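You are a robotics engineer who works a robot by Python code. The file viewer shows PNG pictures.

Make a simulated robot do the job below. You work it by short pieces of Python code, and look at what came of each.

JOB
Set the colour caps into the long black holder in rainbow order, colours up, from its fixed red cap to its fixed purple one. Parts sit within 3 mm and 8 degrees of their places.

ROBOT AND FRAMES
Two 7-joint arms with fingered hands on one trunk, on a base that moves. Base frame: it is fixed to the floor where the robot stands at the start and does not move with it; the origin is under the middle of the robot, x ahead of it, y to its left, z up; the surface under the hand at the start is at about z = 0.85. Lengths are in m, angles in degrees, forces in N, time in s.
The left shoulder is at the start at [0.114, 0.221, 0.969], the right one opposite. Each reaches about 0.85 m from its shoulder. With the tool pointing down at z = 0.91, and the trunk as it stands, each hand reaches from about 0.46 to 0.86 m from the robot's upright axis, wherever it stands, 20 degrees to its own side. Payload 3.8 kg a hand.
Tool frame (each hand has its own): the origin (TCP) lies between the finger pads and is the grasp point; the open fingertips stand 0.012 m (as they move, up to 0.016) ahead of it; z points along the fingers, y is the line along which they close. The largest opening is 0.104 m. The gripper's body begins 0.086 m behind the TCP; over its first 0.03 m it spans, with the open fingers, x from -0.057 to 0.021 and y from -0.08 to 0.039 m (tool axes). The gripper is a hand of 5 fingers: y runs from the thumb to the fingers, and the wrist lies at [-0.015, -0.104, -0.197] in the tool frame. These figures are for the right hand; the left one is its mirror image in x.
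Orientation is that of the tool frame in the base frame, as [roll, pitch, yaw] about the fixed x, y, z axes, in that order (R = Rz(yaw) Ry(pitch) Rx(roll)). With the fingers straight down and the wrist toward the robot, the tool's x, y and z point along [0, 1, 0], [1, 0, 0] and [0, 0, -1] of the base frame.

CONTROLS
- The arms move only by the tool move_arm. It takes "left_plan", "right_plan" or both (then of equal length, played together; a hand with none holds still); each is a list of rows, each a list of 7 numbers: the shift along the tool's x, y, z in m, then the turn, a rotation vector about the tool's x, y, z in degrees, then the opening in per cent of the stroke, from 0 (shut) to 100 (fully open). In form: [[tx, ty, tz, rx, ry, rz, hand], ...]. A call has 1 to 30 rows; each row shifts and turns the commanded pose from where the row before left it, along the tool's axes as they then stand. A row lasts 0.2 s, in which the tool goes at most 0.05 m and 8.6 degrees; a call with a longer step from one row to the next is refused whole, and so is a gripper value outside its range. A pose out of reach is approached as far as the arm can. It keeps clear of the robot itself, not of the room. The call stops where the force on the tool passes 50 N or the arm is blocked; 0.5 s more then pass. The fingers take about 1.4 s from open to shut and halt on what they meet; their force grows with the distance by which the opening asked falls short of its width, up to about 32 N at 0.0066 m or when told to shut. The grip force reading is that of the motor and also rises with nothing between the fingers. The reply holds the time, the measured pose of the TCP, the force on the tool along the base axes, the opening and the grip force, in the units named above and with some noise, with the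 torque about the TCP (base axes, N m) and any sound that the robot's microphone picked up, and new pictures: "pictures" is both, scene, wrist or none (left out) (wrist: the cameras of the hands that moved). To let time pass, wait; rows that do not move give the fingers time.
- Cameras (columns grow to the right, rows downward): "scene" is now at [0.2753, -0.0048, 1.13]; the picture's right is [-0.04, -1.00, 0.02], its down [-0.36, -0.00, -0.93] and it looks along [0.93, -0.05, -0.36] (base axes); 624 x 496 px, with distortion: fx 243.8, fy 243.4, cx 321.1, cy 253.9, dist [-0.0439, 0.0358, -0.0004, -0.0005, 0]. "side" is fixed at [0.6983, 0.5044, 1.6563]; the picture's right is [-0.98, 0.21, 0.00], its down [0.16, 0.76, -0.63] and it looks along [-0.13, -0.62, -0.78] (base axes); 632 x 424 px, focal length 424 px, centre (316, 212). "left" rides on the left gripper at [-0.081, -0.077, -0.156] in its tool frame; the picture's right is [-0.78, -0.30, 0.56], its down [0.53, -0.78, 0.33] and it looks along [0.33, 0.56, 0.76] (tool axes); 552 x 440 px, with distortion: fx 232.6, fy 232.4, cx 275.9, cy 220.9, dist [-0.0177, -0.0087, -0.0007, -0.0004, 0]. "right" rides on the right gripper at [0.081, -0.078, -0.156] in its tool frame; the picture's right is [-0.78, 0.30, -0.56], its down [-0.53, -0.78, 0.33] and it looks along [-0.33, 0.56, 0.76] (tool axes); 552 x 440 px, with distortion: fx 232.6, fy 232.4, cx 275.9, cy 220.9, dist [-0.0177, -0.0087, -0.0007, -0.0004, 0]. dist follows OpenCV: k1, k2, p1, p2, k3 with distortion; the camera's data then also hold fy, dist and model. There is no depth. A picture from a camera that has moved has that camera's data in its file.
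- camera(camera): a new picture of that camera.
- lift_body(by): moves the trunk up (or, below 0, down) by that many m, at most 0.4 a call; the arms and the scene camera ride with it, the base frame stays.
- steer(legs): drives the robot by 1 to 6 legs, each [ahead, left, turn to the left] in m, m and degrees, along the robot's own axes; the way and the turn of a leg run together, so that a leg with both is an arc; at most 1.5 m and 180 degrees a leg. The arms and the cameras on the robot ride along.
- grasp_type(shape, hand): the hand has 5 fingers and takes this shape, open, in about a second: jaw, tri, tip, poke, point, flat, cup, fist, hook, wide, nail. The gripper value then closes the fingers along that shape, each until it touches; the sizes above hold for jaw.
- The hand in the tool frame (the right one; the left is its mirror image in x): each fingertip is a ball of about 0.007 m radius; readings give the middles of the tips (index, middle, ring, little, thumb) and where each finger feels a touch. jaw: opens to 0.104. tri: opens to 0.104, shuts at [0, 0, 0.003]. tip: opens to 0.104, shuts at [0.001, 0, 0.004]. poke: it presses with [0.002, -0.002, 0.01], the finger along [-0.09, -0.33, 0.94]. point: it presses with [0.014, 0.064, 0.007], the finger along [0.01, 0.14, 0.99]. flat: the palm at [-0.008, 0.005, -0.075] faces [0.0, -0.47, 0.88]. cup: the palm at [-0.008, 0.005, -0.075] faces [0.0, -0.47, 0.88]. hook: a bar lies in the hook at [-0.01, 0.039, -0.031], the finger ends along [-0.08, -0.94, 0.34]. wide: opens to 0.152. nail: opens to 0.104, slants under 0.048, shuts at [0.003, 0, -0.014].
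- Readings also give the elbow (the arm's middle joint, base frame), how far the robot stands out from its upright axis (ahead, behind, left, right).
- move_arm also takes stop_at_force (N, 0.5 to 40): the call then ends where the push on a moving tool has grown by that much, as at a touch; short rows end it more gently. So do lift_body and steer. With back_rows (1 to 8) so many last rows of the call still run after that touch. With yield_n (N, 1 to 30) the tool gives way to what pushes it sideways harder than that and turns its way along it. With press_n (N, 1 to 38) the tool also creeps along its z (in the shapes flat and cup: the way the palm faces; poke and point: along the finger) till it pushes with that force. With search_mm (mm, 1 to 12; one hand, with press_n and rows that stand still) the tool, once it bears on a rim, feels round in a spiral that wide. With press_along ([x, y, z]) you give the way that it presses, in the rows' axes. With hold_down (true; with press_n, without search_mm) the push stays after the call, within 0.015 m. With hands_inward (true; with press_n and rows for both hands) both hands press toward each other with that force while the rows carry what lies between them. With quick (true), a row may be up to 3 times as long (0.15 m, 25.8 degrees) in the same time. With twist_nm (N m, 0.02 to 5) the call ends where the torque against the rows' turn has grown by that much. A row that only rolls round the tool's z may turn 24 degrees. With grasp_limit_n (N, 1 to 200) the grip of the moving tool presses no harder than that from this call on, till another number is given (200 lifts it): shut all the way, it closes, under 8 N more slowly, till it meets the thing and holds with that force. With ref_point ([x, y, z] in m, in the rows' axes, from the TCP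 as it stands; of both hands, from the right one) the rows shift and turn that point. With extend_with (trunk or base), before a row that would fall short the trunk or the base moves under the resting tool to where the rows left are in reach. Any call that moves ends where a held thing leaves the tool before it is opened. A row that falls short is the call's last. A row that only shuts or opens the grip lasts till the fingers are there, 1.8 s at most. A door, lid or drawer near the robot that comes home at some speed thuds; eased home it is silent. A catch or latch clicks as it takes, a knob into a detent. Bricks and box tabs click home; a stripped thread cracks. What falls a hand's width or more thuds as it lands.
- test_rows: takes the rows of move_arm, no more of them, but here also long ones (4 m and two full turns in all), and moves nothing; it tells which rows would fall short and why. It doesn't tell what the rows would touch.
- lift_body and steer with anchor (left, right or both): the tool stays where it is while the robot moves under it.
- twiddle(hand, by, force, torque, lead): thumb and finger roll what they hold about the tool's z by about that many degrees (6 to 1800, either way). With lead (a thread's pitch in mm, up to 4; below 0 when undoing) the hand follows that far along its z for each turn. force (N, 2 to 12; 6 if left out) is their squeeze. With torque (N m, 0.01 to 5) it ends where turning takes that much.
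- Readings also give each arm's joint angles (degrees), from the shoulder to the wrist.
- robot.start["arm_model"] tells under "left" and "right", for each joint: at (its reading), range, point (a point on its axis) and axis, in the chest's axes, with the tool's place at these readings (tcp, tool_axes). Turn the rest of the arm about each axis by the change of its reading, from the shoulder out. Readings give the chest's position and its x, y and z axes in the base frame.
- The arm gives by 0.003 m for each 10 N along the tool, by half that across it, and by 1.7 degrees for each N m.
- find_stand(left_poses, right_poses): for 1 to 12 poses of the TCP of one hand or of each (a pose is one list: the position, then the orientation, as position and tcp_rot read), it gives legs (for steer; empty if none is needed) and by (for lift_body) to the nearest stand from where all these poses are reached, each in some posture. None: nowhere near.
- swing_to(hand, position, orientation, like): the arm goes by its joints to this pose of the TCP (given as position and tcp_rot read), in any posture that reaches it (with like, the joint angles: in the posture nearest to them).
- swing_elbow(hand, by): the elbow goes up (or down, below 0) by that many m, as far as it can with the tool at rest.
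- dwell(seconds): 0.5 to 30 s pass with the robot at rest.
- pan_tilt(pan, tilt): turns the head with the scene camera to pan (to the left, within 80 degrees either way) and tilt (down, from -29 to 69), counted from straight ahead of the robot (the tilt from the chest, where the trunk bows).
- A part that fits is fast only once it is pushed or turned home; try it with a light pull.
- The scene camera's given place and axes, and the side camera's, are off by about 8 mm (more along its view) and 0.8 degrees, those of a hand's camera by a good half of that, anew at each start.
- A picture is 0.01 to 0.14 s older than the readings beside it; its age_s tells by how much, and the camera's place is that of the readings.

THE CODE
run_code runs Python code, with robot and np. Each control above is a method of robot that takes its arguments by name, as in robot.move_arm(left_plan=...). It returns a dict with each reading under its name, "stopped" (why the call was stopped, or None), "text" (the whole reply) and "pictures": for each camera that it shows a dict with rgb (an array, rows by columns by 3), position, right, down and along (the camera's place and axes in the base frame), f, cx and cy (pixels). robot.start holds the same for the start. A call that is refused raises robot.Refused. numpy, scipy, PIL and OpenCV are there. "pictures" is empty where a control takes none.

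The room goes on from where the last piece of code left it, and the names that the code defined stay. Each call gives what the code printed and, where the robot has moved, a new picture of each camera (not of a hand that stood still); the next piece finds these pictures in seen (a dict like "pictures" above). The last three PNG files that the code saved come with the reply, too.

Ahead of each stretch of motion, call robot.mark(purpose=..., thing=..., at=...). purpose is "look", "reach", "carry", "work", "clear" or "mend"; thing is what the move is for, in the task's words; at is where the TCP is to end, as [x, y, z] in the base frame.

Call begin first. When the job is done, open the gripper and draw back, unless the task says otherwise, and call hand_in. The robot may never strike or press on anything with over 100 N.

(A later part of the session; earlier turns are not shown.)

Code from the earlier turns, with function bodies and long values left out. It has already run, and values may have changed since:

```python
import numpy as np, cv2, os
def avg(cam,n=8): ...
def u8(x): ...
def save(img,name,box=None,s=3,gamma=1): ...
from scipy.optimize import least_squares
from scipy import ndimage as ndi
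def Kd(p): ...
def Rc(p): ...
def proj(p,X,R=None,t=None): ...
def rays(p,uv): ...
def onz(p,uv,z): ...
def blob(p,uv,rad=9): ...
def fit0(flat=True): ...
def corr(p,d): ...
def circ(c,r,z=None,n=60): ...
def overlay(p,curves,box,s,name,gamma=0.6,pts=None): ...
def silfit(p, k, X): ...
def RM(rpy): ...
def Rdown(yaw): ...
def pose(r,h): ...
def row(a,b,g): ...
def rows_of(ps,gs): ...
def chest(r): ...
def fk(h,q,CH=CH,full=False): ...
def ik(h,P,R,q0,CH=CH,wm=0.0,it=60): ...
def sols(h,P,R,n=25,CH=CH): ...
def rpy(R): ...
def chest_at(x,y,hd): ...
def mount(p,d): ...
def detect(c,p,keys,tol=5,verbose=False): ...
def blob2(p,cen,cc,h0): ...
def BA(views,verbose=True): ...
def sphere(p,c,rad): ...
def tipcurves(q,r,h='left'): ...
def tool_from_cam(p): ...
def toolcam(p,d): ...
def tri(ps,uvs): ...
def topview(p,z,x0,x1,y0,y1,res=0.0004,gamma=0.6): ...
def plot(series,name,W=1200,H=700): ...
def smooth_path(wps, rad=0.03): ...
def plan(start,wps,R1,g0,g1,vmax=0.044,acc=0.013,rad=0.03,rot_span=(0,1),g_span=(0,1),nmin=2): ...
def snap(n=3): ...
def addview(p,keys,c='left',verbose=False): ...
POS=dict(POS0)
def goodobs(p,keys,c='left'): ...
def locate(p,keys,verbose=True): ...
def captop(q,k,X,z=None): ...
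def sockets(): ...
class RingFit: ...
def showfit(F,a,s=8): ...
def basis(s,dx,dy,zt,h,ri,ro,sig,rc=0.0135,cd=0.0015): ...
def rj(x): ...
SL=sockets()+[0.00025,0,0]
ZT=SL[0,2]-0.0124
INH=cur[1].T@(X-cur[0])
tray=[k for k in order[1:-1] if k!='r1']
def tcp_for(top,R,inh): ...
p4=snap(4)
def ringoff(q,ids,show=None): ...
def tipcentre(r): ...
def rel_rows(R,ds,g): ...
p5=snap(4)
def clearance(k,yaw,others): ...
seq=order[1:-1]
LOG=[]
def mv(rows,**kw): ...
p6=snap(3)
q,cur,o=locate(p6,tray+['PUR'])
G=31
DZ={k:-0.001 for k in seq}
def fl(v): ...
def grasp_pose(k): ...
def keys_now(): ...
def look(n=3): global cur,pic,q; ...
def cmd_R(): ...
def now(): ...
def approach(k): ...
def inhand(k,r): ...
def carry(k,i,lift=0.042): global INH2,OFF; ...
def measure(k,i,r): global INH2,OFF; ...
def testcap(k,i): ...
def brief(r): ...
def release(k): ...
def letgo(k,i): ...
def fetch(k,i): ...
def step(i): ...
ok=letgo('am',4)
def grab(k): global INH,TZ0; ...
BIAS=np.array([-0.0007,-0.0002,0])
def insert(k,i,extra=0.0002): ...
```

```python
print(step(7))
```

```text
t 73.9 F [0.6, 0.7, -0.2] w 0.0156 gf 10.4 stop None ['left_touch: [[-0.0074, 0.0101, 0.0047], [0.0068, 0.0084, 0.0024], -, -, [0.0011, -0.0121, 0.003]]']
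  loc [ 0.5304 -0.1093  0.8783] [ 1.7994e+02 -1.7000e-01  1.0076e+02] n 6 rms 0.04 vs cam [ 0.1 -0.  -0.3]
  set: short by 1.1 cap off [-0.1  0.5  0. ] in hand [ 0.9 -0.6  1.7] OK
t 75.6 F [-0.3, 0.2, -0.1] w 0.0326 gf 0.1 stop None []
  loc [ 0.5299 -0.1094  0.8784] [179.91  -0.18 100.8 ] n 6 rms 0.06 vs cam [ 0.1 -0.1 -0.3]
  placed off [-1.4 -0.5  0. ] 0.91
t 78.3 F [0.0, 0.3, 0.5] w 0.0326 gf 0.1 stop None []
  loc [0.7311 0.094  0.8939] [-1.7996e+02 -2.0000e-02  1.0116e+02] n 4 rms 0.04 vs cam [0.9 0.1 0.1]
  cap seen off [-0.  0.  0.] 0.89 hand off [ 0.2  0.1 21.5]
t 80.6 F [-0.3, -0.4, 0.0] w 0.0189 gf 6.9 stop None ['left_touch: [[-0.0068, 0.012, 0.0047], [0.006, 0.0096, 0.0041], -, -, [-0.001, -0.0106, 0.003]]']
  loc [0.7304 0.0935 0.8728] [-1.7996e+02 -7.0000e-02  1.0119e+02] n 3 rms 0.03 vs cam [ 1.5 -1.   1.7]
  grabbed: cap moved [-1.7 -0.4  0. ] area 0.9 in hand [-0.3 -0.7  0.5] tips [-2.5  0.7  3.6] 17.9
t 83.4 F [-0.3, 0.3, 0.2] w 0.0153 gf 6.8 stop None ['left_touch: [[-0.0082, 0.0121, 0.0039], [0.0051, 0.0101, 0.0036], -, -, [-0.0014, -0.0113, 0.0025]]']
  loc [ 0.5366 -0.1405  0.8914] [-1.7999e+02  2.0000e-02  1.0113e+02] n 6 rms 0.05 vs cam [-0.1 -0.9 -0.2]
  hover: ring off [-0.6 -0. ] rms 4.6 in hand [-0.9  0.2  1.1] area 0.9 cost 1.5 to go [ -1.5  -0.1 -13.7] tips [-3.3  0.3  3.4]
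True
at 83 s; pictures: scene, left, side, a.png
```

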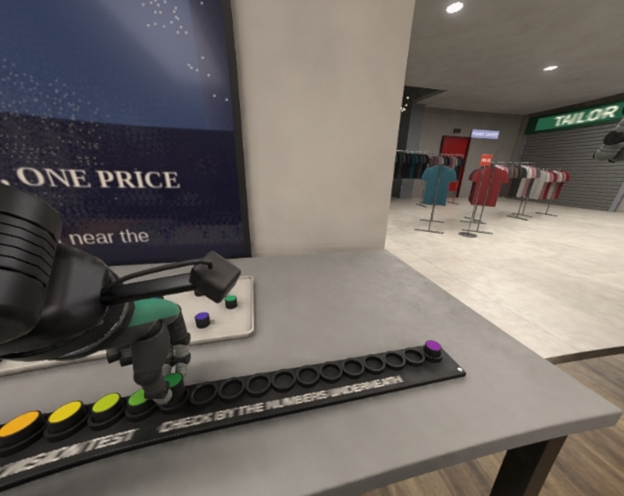

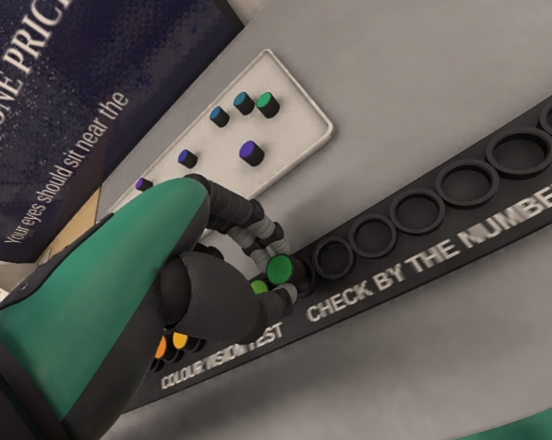

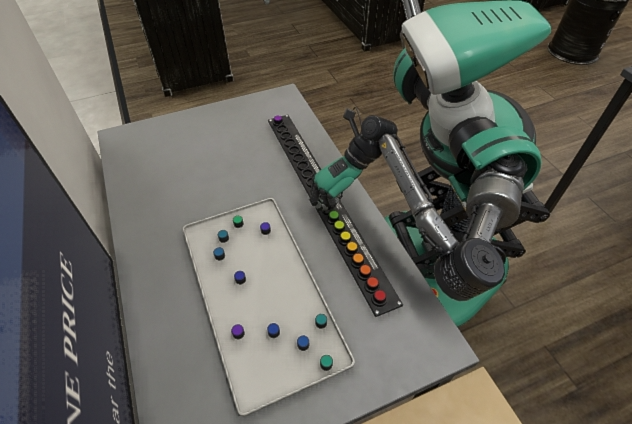

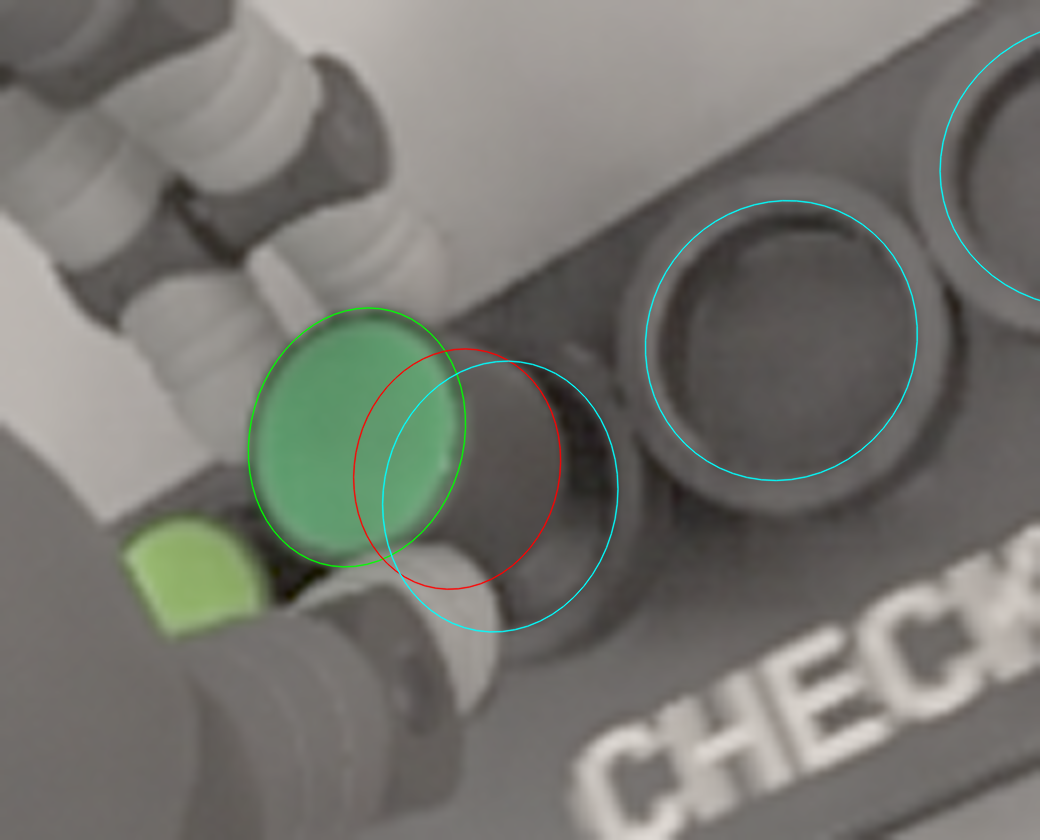

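```python
BIAS=np.array([-0.0004,-0.0001,0]); print(step(8))
```

```text
t 84.7 F [0.9, 0.4, 1.1] w 0.0153 gf 7.4 stop None ['left_touch: [[-0.0079, 0.0133, 0.0048], [0.0049, 0.0099, 0.0039], -, -, [-0.0007, -0.01, 0.0033]]']
  loc [ 0.5344 -0.141   0.8773] [1.7993e+02 6.0000e-02 1.0120e+02] n 6 rms 0.07 vs cam [-0.1 -0.1  0.5]
  set: short by -0.4 cap off [-1.  -0.7  0. ] in hand [-1.2  0.4  0.7] OK
t 86.4 F [-0.6, -0.7, -0.9] w 0.0326 gf 0.1 stop None []
  loc [ 0.535  -0.1411  0.876 ] [179.97  -0.   101.24] n 6 rms 0.06 vs cam [-0.1 -0.4  0.2]
  placed off [-0.4 -1.3  0. ] 0.91
t 89.5 F [0.5, -0.3, 0.1] w 0.0324 gf 0.0 stop None []
  loc [ 0.7524 -0.1464  0.8944] [-1.7986e+02  1.0000e-02  8.0960e+01] n 4 rms 0.07 vs cam [ 0.2 -0.6  0.4]
  cap seen off [-0.  -0.1  0. ] 0.88 hand off [-1.3 -1.2 22. ]
t 91.8 F [0.3, 0.2, 0.5] w 0.0176 gf 7.2 stop None ['left_touch: [[-0.0073, 0.013, 0.0046], [0.0056, 0.0099, 0.0041], -, -, [-0.0006, -0.01, 0.003]]']
  loc [ 0.7531 -0.1438  0.8731] [-1.7977e+02  1.1000e-01  8.1020e+01] n 1 rms 0.02 vs cam [-0.1 -0.7 -0.4]
  grabbed: cap moved [-1.4  0.1  0. ] area 0.89 in hand [-1.8  0.1  0.8] tips [-3.6  1.3  3.8] 17.7
t 94.1 F [0.5, -0.2, -0.6] w 0.0161 gf 7.0 stop None ['left_touch: [[-0.0076, 0.0125, 0.0044], [0.0051, 0.0094, 0.0038], -, -, [-0.0021, -0.011, 0.0031]]']
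  loc [ 0.5426 -0.1712  0.8895] [-179.87    0.29  100.71] n 5 rms 0.05 vs cam [-0.   0.  -0.1]
  hover: ring off [-0.4 -0.2] rms 4.7 in hand [-1.9  0.4  1.6] area 0.88 cost 2.4 to go [ -1.5  -1.1 -11.3] tips [-3.2  0.9  3.8]
True
at 94 s; pictures: scene, left, side, a.png
```

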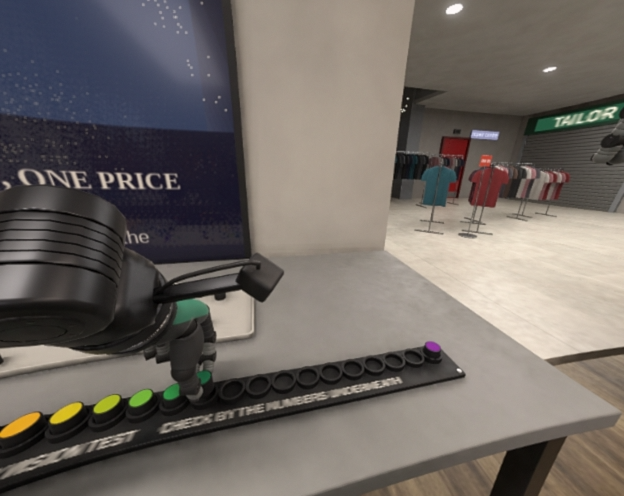

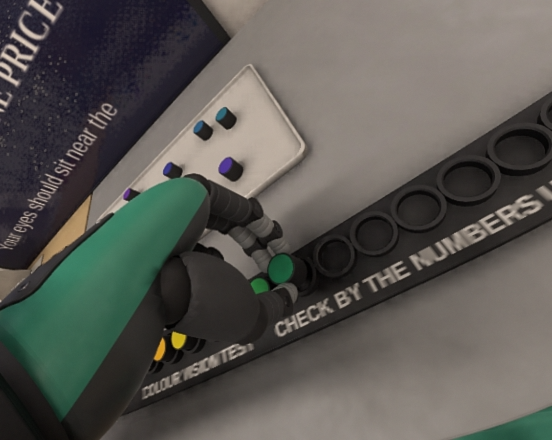

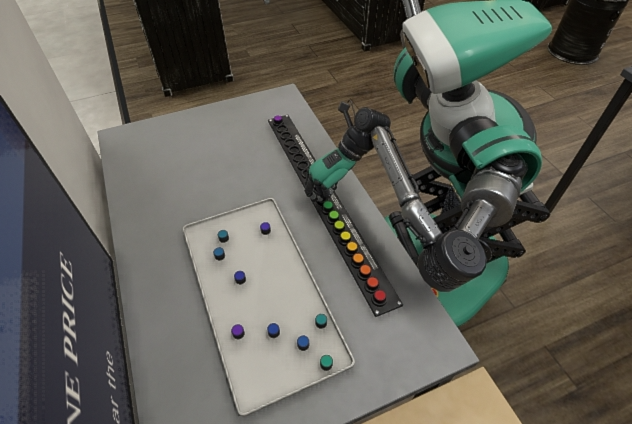

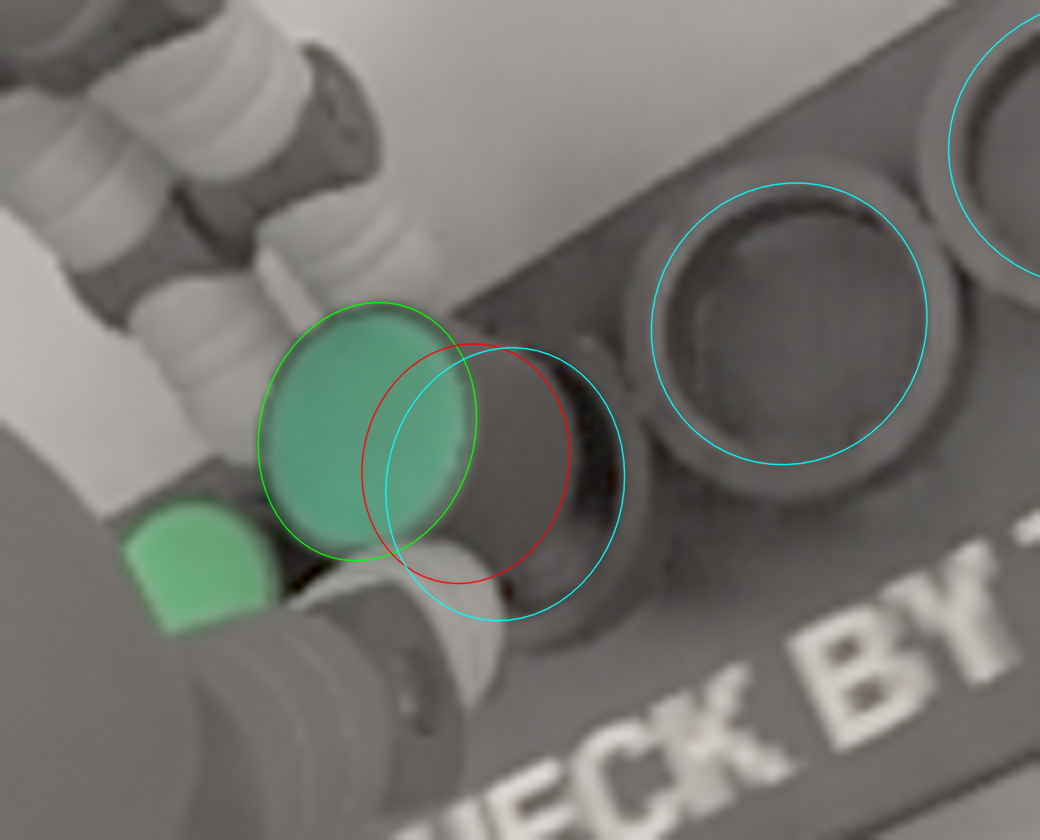

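```python
BIAS=np.array([-0.0001,0.0,0]); print(step(9)); print(LOG[-1]['read'][0])
rr=robot.test_rows(left_plan=[[0,0,0,0,0,0,0]]); print(rr['text'][:100])
```

```text
t 95.4 F [-0.5, 0.3, 0.4] w 0.0161 gf 6.9 stop None ['left_touch: [[-0.0063, 0.0133, 0.004], [0.0041, 0.0088, 0.0045], -, -, [-0.0028, -0.0112, 0.0029]]']
  loc [ 0.542  -0.1722  0.8786] [-1.7972e+02  1.7000e-01  1.0065e+02] n 5 rms 0.05 vs cam [ 0.4 -0.7  0.2]
  set: short by 0.4 cap off [0.6 0.1 0. ] in hand [-1.6  0.6  2. ] OK
t 97.1 F [0.8, 0.2, 0.8] w 0.0311 gf 0.1 stop None []
  loc [ 0.5411 -0.1725  0.8794] [-179.8     0.25  100.64] n 5 rms 0.05 vs cam [ 0.3 -0.2 -0.1]
  placed off [-0.9 -0.8  0. ] 0.9
t 100.3 F [0.3, -0.5, -0.6] w 0.0311 gf 0.0 stop None []
  loc [0.6223 0.2266 0.8919] [ 1.7996e+02 -8.0000e-02  1.0102e+02] n 5 rms 0.08 vs cam [0.  0.5 0.6]
  cap seen off [-0.1 -0.   0. ] 0.88 hand off [ 0.2  0.6 19.5]
t 102.5 F [0.6, 0.3, 0.9] w 0.0161 gf 7.1 stop None ['left_touch: [[-0.0065, 0.0121, 0.0044], [0.0051, 0.0117, 0.004], -, -, [-0.0002, -0.0105, 0.0032]]']
  loc [0.6225 0.2256 0.8727] [ 1.7987e+02 -1.4000e-01  1.0103e+02] n 4 rms 0.07 vs cam [-0.1 -1.4 -0.6]
  grabbed: cap moved [0.3 0.4 0. ] area 0.88 in hand [0.3 0.5 0.5] tips [-1.1  0.6  3.5] 17.6
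t 106.0 F [1.2, -0.6, -0.7] w 0.0158 gf 10.1 stop None ['left_touch: [[-0.0067, 0.012, 0.0036], [0.006, 0.0104, 0.003], -, -, [-0.0003, -0.0098, 0.003]]']
  loc [ 0.5483 -0.2074  0.8899] [179.96   0.28 100.64] n 4 rms 0.08 vs cam [-0.  -0.5 -0.2]
  hover: ring off [-0.3  0.2] rms 5.2 in hand [0.  0.8 0.5] area 0.89 cost 0.6 to go [ -0.9   1.3 -12.8] tips [-1.8  1.7  2.9]
True
[ 0.5476 -0.2065  0.8895]
every row is in reach
left fingertips at the last pose, as now bent (base frame): [[0.564, -0.212, 0
at 106 s; pictures: scene, left, side, a.png
```

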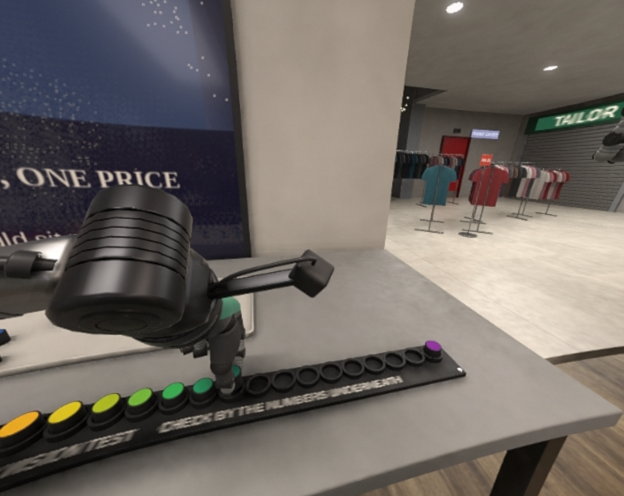

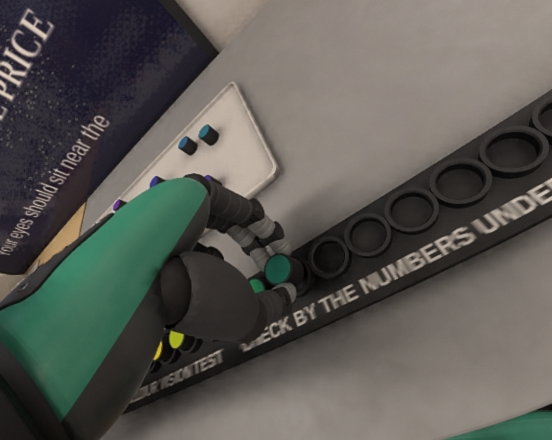

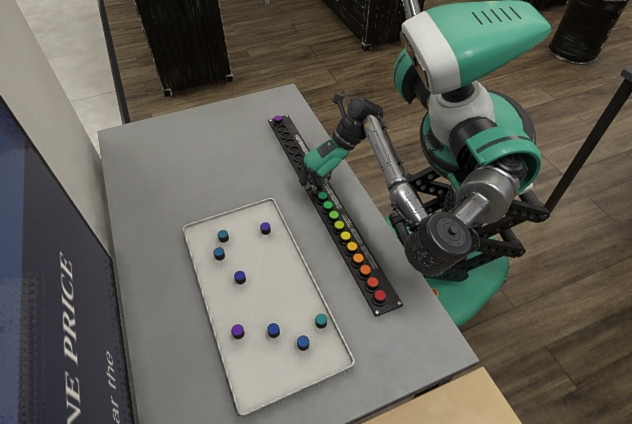

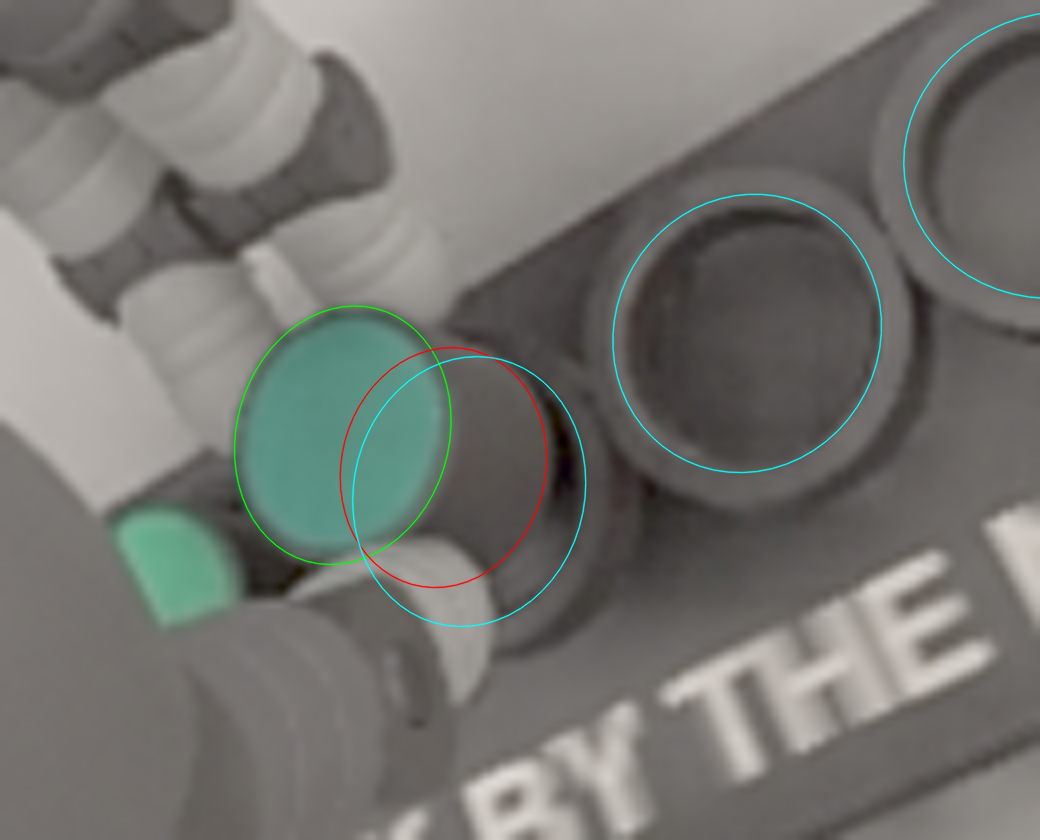

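```python
print(step(10))
```

```text
t 107.4 F [1.4, -0.8, -0.4] w 0.0157 gf 9.8 stop None ['left_touch: [[-0.0063, 0.013, 0.0035], [0.0065, 0.0102, 0.0041], -, -, [0.0004, -0.0098, 0.0025]]']
  loc [ 0.547  -0.2057  0.8769] [179.82   0.22 100.59] n 3 rms 0.04 vs cam [ 0.3 -0.4 -0.4]
  set: short by -0.2 cap off [-0.6  0.5  0. ] in hand [-0.2  0.9  0.3] OK
t 109.2 F [-0.6, -0.2, -0.4] w 0.0304 gf 0.1 stop None []
  loc [ 0.5465 -0.2059  0.8777] [179.87   0.32 100.65] n 4 rms 0.04 vs cam [ 0.5 -0.8 -0.2]
  placed off [-0.8  0.   0. ] 0.9
t 112.7 F [0.7, 0.4, 1.0] w 0.0304 gf 0.0 stop None []
  loc [0.6131 0.1425 0.8942] [-1.7985e+02  7.0000e-02  4.0950e+01] n 4 rms 0.05 vs cam [-1.5 -0.8 -0.6]
  cap seen off [0. 0. 0.] 0.88 hand off [-1.5 -0.3 21.8]
t 115.0 F [-0.1, -0.7, 0.3] w 0.0175 gf 7.2 stop None ['left_touch: [[-0.0072, 0.0083, 0.0039], [0.0062, 0.0076, 0.0039], -, -, [-0.001, -0.014, 0.003]]']
  loc [0.6143 0.1434 0.8724] [-1.7978e+02 -5.0000e-02  4.1030e+01] n 4 rms 0.05 vs cam [-1.1  0.1 -0.7]
  grabbed: cap moved [-2.1  2.9  0. ] area 0.93 in hand [-0.3 -2.4  0.2] tips [-2.1 -1.6  3.5] 17.9
t 118.6 F [0.3, -0.4, -0.2] w 0.0171 gf 7.2 stop None ['left_touch: [[-0.0071, 0.01, 0.0047], [0.0047, 0.0081, 0.0029], -, -, [-0.0021, -0.0139, 0.0023]]']
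  loc [ 0.5581 -0.2377  0.8881] [1.7974e+02 1.0000e-01 1.0107e+02] n 2 rms 0.03 vs cam [ 0.3 -0.2  0.1]
  hover: ring off [-0.8 -0.3] rms 4.7 in hand [-0.2 -1.4  0.8] area 0.91 cost 1.7 to go [ -2.8  -0.7 -10.7] tips [-3.  -1.9  3.1]
True
at 119 s; pictures: scene, left, side, a.png
```

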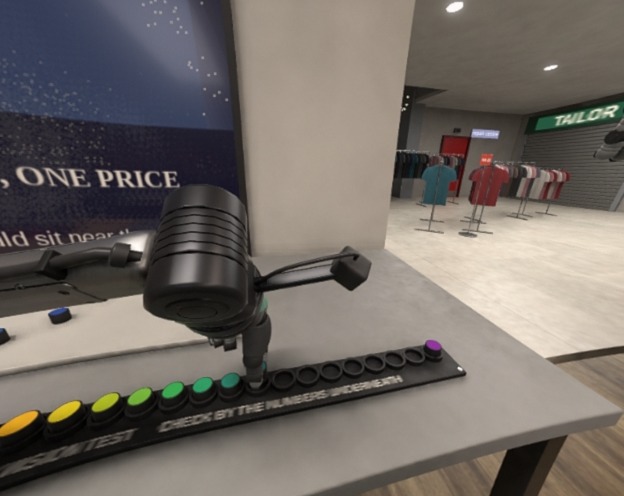

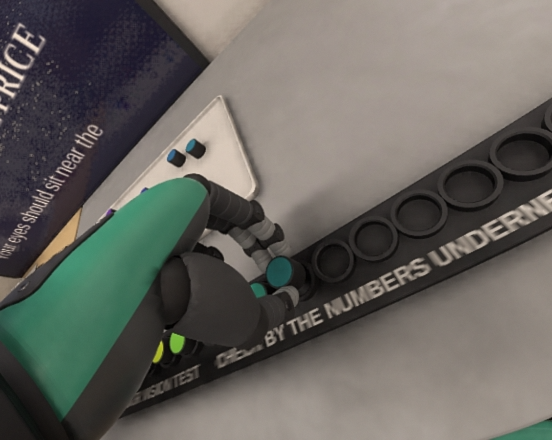

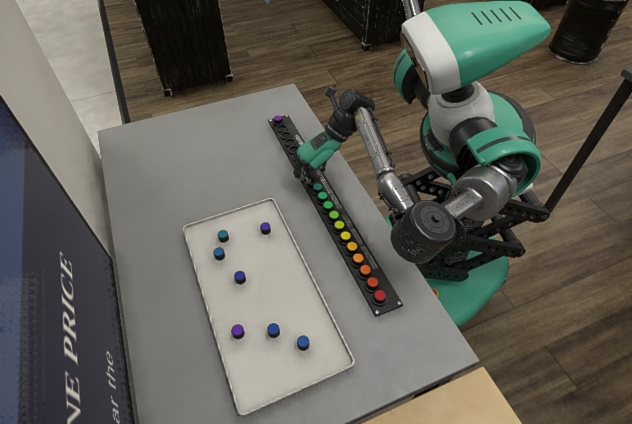

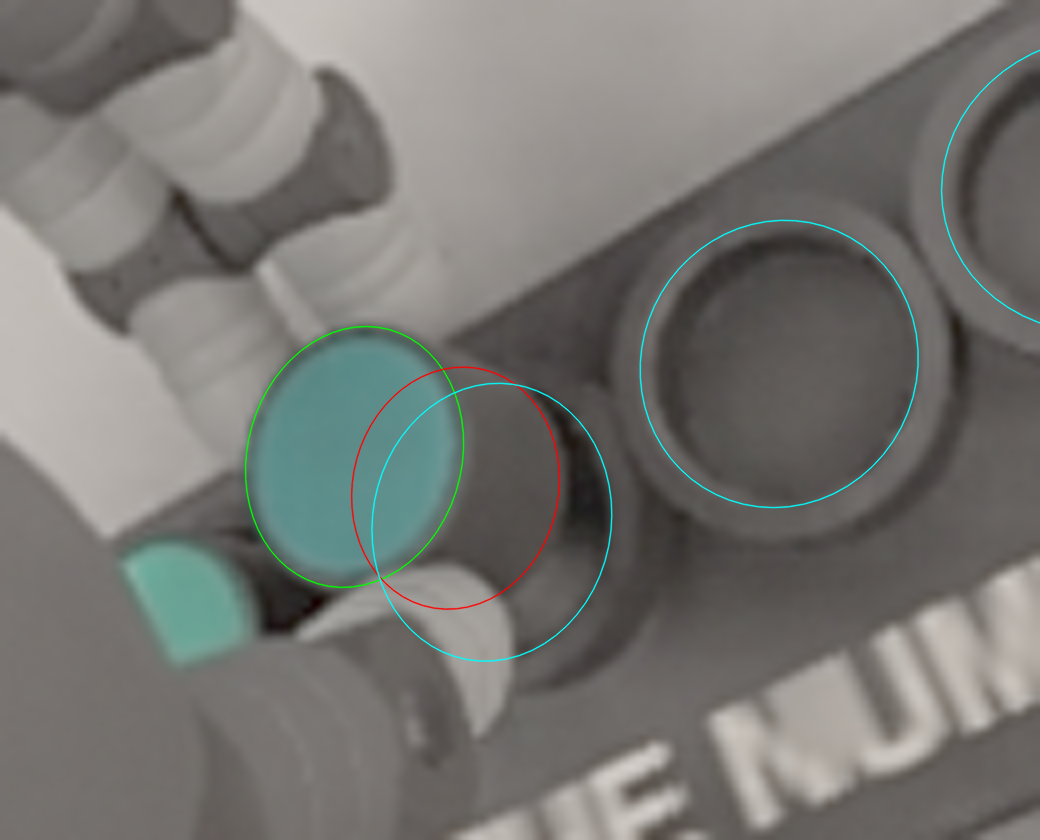

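```python
print(step(11))
```

```text
t 119.9 F [1.7, 0.0, 0.1] w 0.017 gf 6.9 stop None ['left_touch: [[-0.0069, 0.0096, 0.0038], [0.0062, 0.0077, 0.0041], -, -, [-0.0008, -0.0122, 0.0025]]']
  loc [ 0.5555 -0.2383  0.8788] [1.7985e+02 7.0000e-02 1.0110e+02] n 4 rms 0.10 vs cam [0.5 0.  0.4]
  set: short by 1.4 cap off [0.3 0.9 0. ] in hand [ 0.7 -0.3  2.2] OK
t 121.6 F [0.2, 0.7, 1.0] w 0.0334 gf 0.1 stop None []
  loc [ 0.5551 -0.2379  0.8774] [1.7966e+02 5.0000e-02 1.0109e+02] n 4 rms 0.06 vs cam [ 0.7 -0.1  1. ]
  placed off [-1.1 -0.5  0. ] 0.9
t 124.1 F [-0.2, -0.2, -0.8] w 0.0334 gf 0.1 stop None []
  loc [ 0.7903 -0.1082  0.896 ] [1.7987e+02 8.0000e-02 1.0099e+02] n 1 rms 0.03 vs cam [1.1 0.3 0.6]
  cap seen off [-0. -0.  0.] 0.88 hand off [-0.8  1.3 23.6]
t 126.5 F [-0.8, -0.1, 0.6] w 0.0133 gf 6.9 stop None ['left_touch: [[-0.0076, 0.009, 0.0054], [0.0049, 0.0085, 0.0038], -, -, [0.0001, -0.0134, 0.0029]]']
  loc [ 0.7908 -0.1094  0.8728] [ 1.8000e+02 -1.0000e-02  1.0097e+02] n 0 rms 0.00 vs cam [ 0. -0.  0.]
  grabbed: cap moved [-3.9 -0.9  0. ] area 0.89 in hand [-0.8 -3.2  0.6] tips [-0.4 -1.7  4.1] 17.6
t 129.2 F [-0.8, -1.0, 0.1] w 0.0121 gf 9.8 stop None ['left_touch: [[-0.0068, 0.0103, 0.0048], [0.0055, 0.0077, 0.0042], -, -, [-0.0011, -0.0125, 0.0035]]']
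  loc [ 0.5617 -0.2718  0.8897] [ 1.7987e+02 -2.0000e-02  1.0104e+02] n 1 rms 0.02 vs cam [ 0.5 -0.1  0.3]
  hover: ring off [-0.4 -0.3] rms 4.9 in hand [-1.1 -1.6  1.3] area 0.86 cost 2.7 to go [  0.3   1.9 -11.8] tips [-2.2 -1.5  3.4]
True
at 129 s; pictures: scene, left, side, a.png
```

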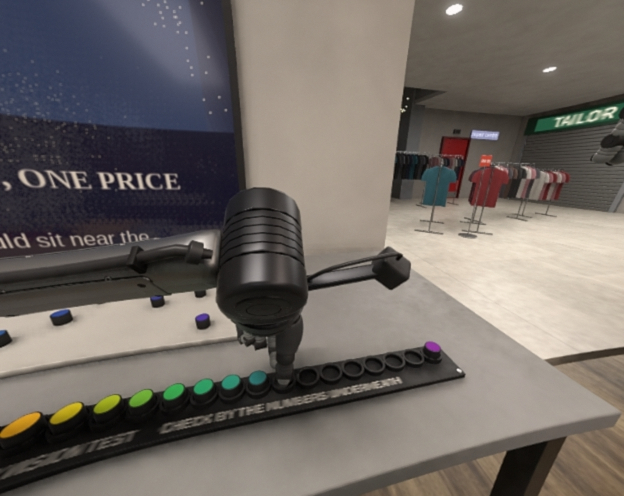

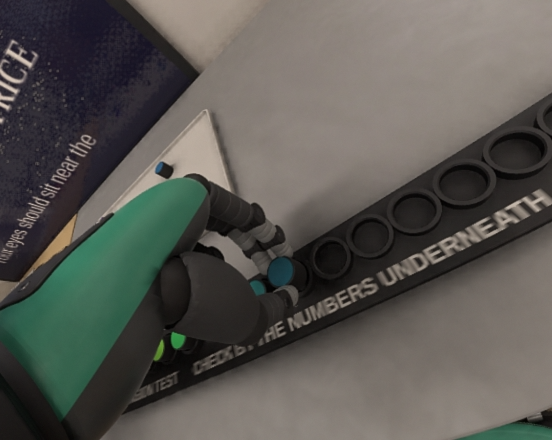

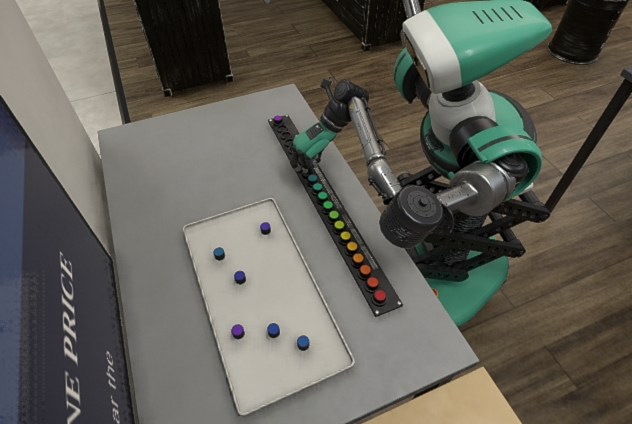

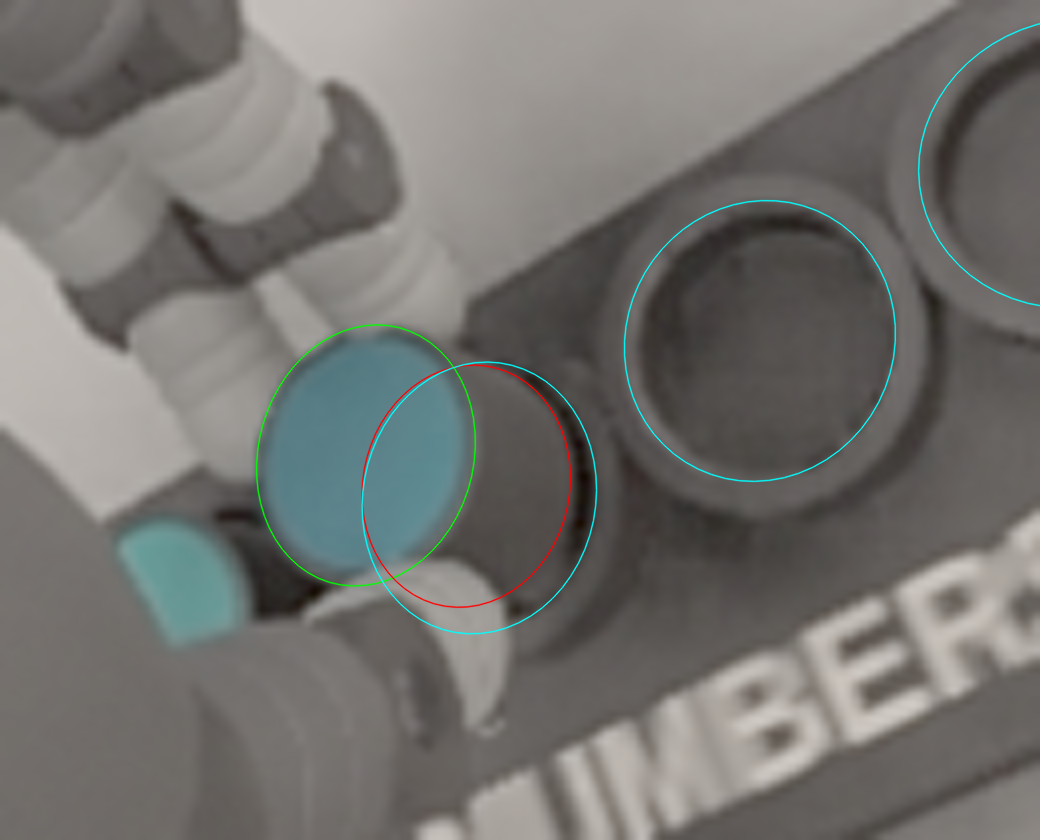

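```python
def mv(rows,**kw):
    global LAST
    r=robot.move_arm(left_plan=rows,**kw); LAST=r; LOG.append(dict(rows=np.array(rows),stopped=r['stopped'],read=pose(r,'left'),loc=None)); brief(r); return r
print(step(12))
for k in ('right_position','right_wrist_force','chest position','left_joint angles','left_elbow','robot x, y, heading'): print(k,LAST[k])
```

```text
t 130.4 F [-0.6, -0.9, 0.4] w 0.0131 gf 9.9 stop None ['left_touch: [[-0.0074, 0.0106, 0.0055], [0.0052, 0.0078, 0.0032], -, -, [-0.0011, -0.0132, 0.0027]]']
  loc [ 0.5621 -0.2683  0.8768] [ 1.7972e+02 -1.0000e-02  1.0080e+02] n 1 rms 0.05 vs cam [ 1.2 -0.2  0.9]
  set: short by -1.1 cap off [-0.8  0.7  0. ] in hand [-1.5 -2.2  0.2] OK
t 132.1 F [-0.6, 0.5, 0.2] w 0.0305 gf 0.1 stop None []
  loc [ 0.5622 -0.2675  0.8769] [ 1.7972e+02 -7.0000e-02  1.0087e+02] n 1 rms 0.05 vs cam [ 1.2 -0.1  0.9]
  placed off [-1.4  0.4  0. ] 0.88
t 134.8 F [-0.1, 0.1, -0.3] w 0.0305 gf 0.1 stop None []
  loc [ 0.8053 -0.0615  0.8962] [1.7992e+02 5.0000e-02 1.0095e+02] n 2 rms 0.03 vs cam [0.5 1.1 0.6]
  cap seen off [-0. -0.  0.] 0.89 hand off [ 1.9  0.3 23.8]
t 137.1 F [0.1, 0.1, 0.9] w 0.0144 gf 7.7 stop None ['left_touch: [[-0.0073, 0.0102, 0.005], [0.0052, 0.0103, 0.0025], -, -, [-0.0003, -0.0129, 0.0022]]']
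  loc [ 0.8029 -0.0621  0.8733] [ 1.7993e+02 -3.0000e-02  1.0102e+02] n 0 rms 0.00 vs cam [ 0. -0.  0.]
  grabbed: cap moved [-2.3  0.   0. ] area 0.88 in hand [ 0.1 -1.3  1.1] tips [-1.3  0.3  4.2] 16.8
t 140.6 F [-0.3, -0.5, -0.1] w 0.0141 gf 10.5 stop None ['left_touch: [[-0.0064, 0.0102, 0.005], [0.005, 0.0098, 0.0036], -, -, [-0.0002, -0.0119, 0.003]]']
  loc [ 0.5685 -0.3037  0.8911] [-1.7982e+02 -1.4000e-01  1.0095e+02] n 0 rms 0.00 vs cam [0. 0. 0.]
  hover: ring off [-0.3  0.1] rms 4.8 in hand [ 0.2 -1.   1.5] area 0.89 cost 1.6 to go [ -0.5   0.5 -13. ] tips [-1.4 -0.1  3.7]
True
right_position [0.5357, -0.6378, 1.1546]
right_wrist_force [0.7, 0.3, 0.1]
chest position [0.1266, -0.2939, 0.9837]
left_joint angles [127.8, 23.2, -84.7, 111.1, 71.3, -100.5, 95.0]
left_elbow [0.4287, 0.017, 1.0483]
robot x, y, heading [0.0473, -0.2947, 0.2]
at 141 s; pictures: scene, left, side, a.png
```

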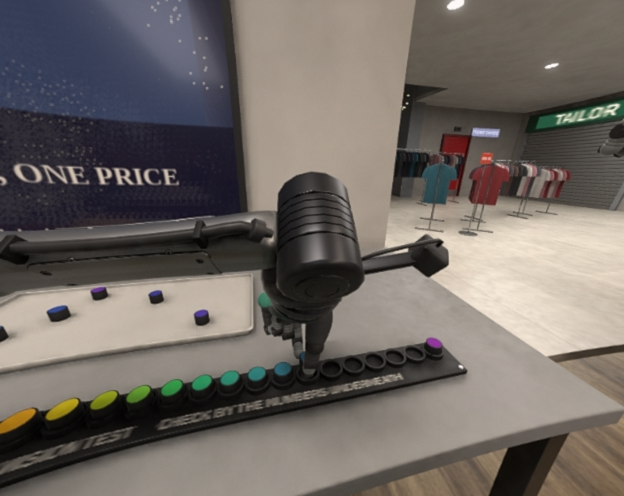

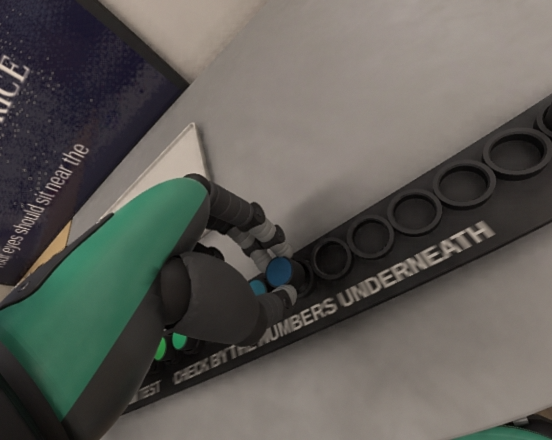

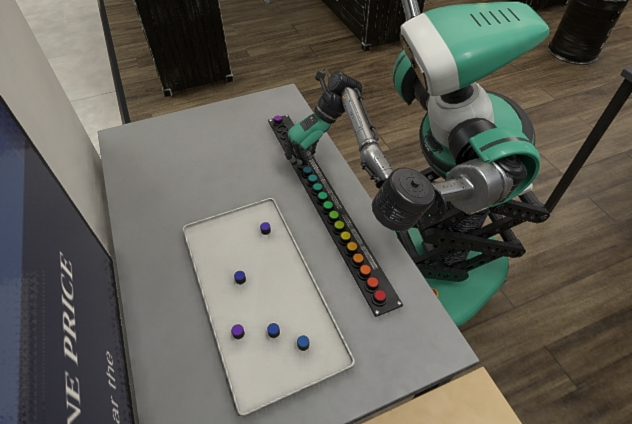

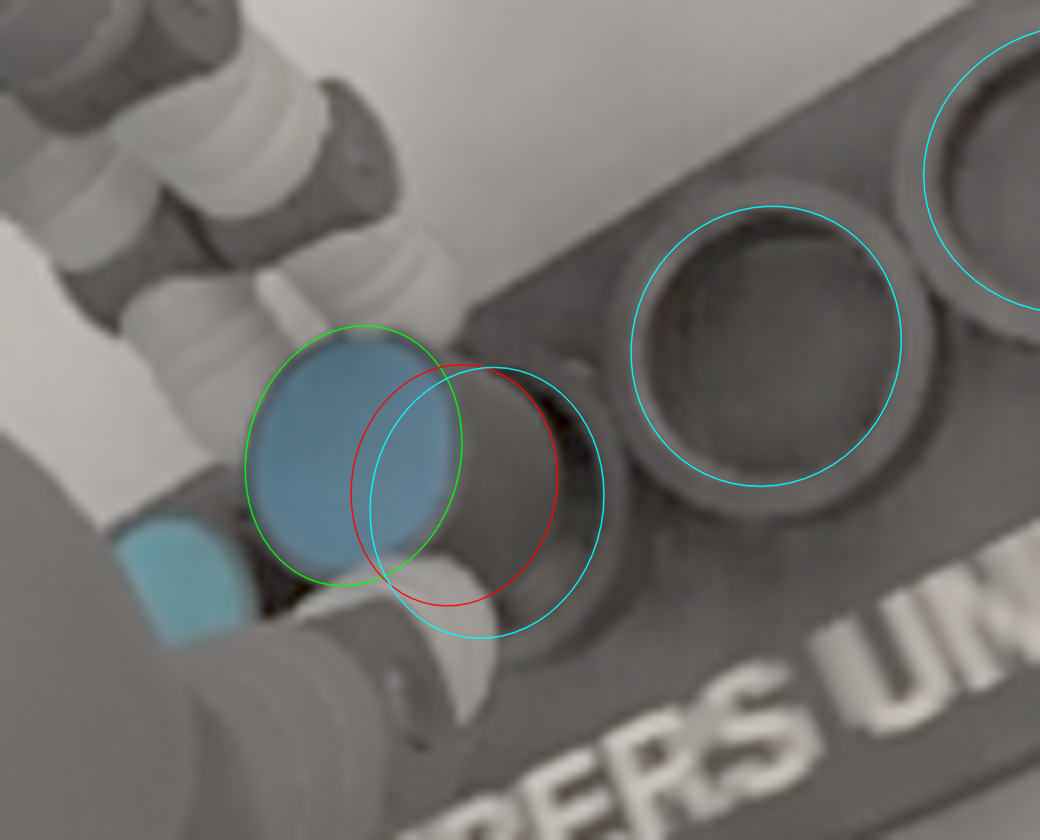

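```python
def ring3(q,ids):
    F=RingFit(q,ids,SL,ZT,reach=0.021); F.m&=~ndi.binary_dilation(F.img>min(95,np.median(F.img[F.m])*1.7+5),iterations=2)
    a=lambda x:(x[0]/1e3,x[1]/1e3,ZT+x[2]/1e3,0.0075,0.0126,0.01635,0.5,0.01343,0.0016)
    so=least_squares(lambda x:F.res(*a(x)),[0.01,0.01,0.01],loss='soft_l1',f_scale=3,max_nfev=20)
    return so.x/1e3
t0=[k for k in seq if k!='r1']
for pp in (p4,p5,p6):
    qq,_,_=locate(pp,t0,False); print([ (ring3(qq,ids)*1000).round(2) for ids in ([2,3,4,5],[2,3],[2])])
print([ (ring3(q,ids)*1000).round(2) for ids in ([14,15,16,17],[14,15],[14])])
```

```text
[array([-0.24,  0.02, -0.41]), array([-0.04,  0.19, -0.98]), array([-0.1 ,  0.19, -0.71])]
[array([-0.16,  0.01, -0.82]), array([-0.03,  0.16, -1.2 ]), array([-0.14,  0.08, -0.81])]
[array([-0.38,  0.2 , -0.28]), array([-0.22,  0.32, -0.64]), array([-0.26,  0.29, -0.38])]
[array([-0.07,  0.08, -0.87]), array([ 0.07,  0.09, -0.75]), array([-0.14, -0.01,  0.  ])]
at 141 s; pictures: none, as the robot has not moved
```

```python
def look(n=3):
    global q,cur,pic
    pic=snap(n); q,cur,o=locate(pic,keys_now())
    i=int(np.argmin(np.linalg.norm(SL[:,:2]-cur[0][:2],axis=1)))
    ids=[j for j in range(i+1,i+5) if j<19]
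    if np.linalg.norm(SL[i,:2]-cur[0][:2])<0.01 and len(ids)>=2 and len(o)<3:
        d=ring3(q,ids)-[-0.00025,0.00005,-0.0005]
        if np.linalg.norm(d)<0.004:
            q=dict(q); q['position']=q['position']-d; cur=(cur[0]-d,cur[1]); print('  ring fix',(-d*1000).round(1))
    LOG[-1]['loc']=cur; return o
look(); measure('c3',13,LAST)
print(step(13))
```

```text
loc [ 0.5685 -0.3037  0.8911] [-1.7982e+02 -1.4000e-01  1.0095e+02] n 0 rms 0.00 vs cam [0. 0. 0.]
  ring fix [-0.2 -0.   0.4]
  hover: ring off [-0.3  0.1] rms 4.8 in hand [ 0.2 -1.   1.5] area 0.89 cost 1.7 to go [ -0.4   0.6 -13.4] tips [-1.4 -0.1  3.7]
t 141.9 F [-0.2, 0.7, 2.4] w 0.0139 gf 10.1 stop None ['left_touch: [[-0.0079, 0.0101, 0.0046], [0.0059, 0.0089, 0.0026], -, -, [0.0007, -0.0116, 0.003]]']
  loc [ 0.5675 -0.3026  0.8774] [-1.7986e+02 -1.0000e-02  1.0105e+02] n 0 rms 0.00 vs cam [ 0. -0.  0.]
  ring fix [ 0.5 -0.5  0. ]
  set: short by -0.6 cap off [-0.6  0.   0. ] in hand [ 0.2 -1.3  0.8] OK
t 143.6 F [0.2, 0.6, 0.4] w 0.0317 gf 0.0 stop None []
  loc [ 0.5675 -0.303   0.8753] [-1.7984e+02 -1.0000e-01  1.0102e+02] n 0 rms 0.00 vs cam [ 0. -0.  0.]
  ring fix [ 0.6 -0.1  0.8]
  placed off [-1.1 -0.3  0. ] 0.9
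t 147.4 F [-0.4, 0.5, -0.2] w 0.0317 gf 0.1 stop None []
  loc [0.6585 0.1784 0.894 ] [-1.7980e+02 -8.0000e-02  1.0096e+02] n 4 rms 0.06 vs cam [ 0.4 -0.9  0.4]
  cap seen off [-0.1  0.   0. ] 0.87 hand off [ 0.8 -1.1 21.5]
t 149.7 F [-1.5, 0.5, 0.0] w 0.0174 gf 7.0 stop None ['left_touch: [[-0.0075, 0.0085, 0.0041], [0.006, 0.008, 0.0037], -, -, [-0.0001, -0.0133, 0.0032]]']
  loc [0.6575 0.179  0.8734] [-1.7991e+02 -2.0000e-02  1.0095e+02] n 3 rms 0.05 vs cam [ 0.5 -0.6  1.1]
  grabbed: cap moved [-3.7 -0.2  0. ] area 0.9 in hand [ 0.5 -2.9  1.2] tips [ 0.3 -1.2  3.8] 17.9
t 153.4 F [0.0, 1.0, -0.3] w 0.0147 gf 10.3 stop None ['left_touch: [[-0.0069, 0.0092, 0.004], [0.0045, 0.0086, 0.0033], -, -, [0.0003, -0.0135, 0.0022]]']
  loc [ 0.5745 -0.3359  0.8897] [-1.7981e+02 -1.6000e-01  1.0093e+02] n 0 rms 0.00 vs cam [ 0. -0.  0.]
  ring fix [0.3 0.8 0.4]
  hover: ring off [-0.3  0.1] rms 5.1 in hand [ 0.4 -2.1  1.8] area 0.88 cost 4.0 to go [  0.6  -0.4 -11.7] tips [-0.7 -1.1  3.4]
True
at 153 s; pictures: scene, left, side, a.png
```

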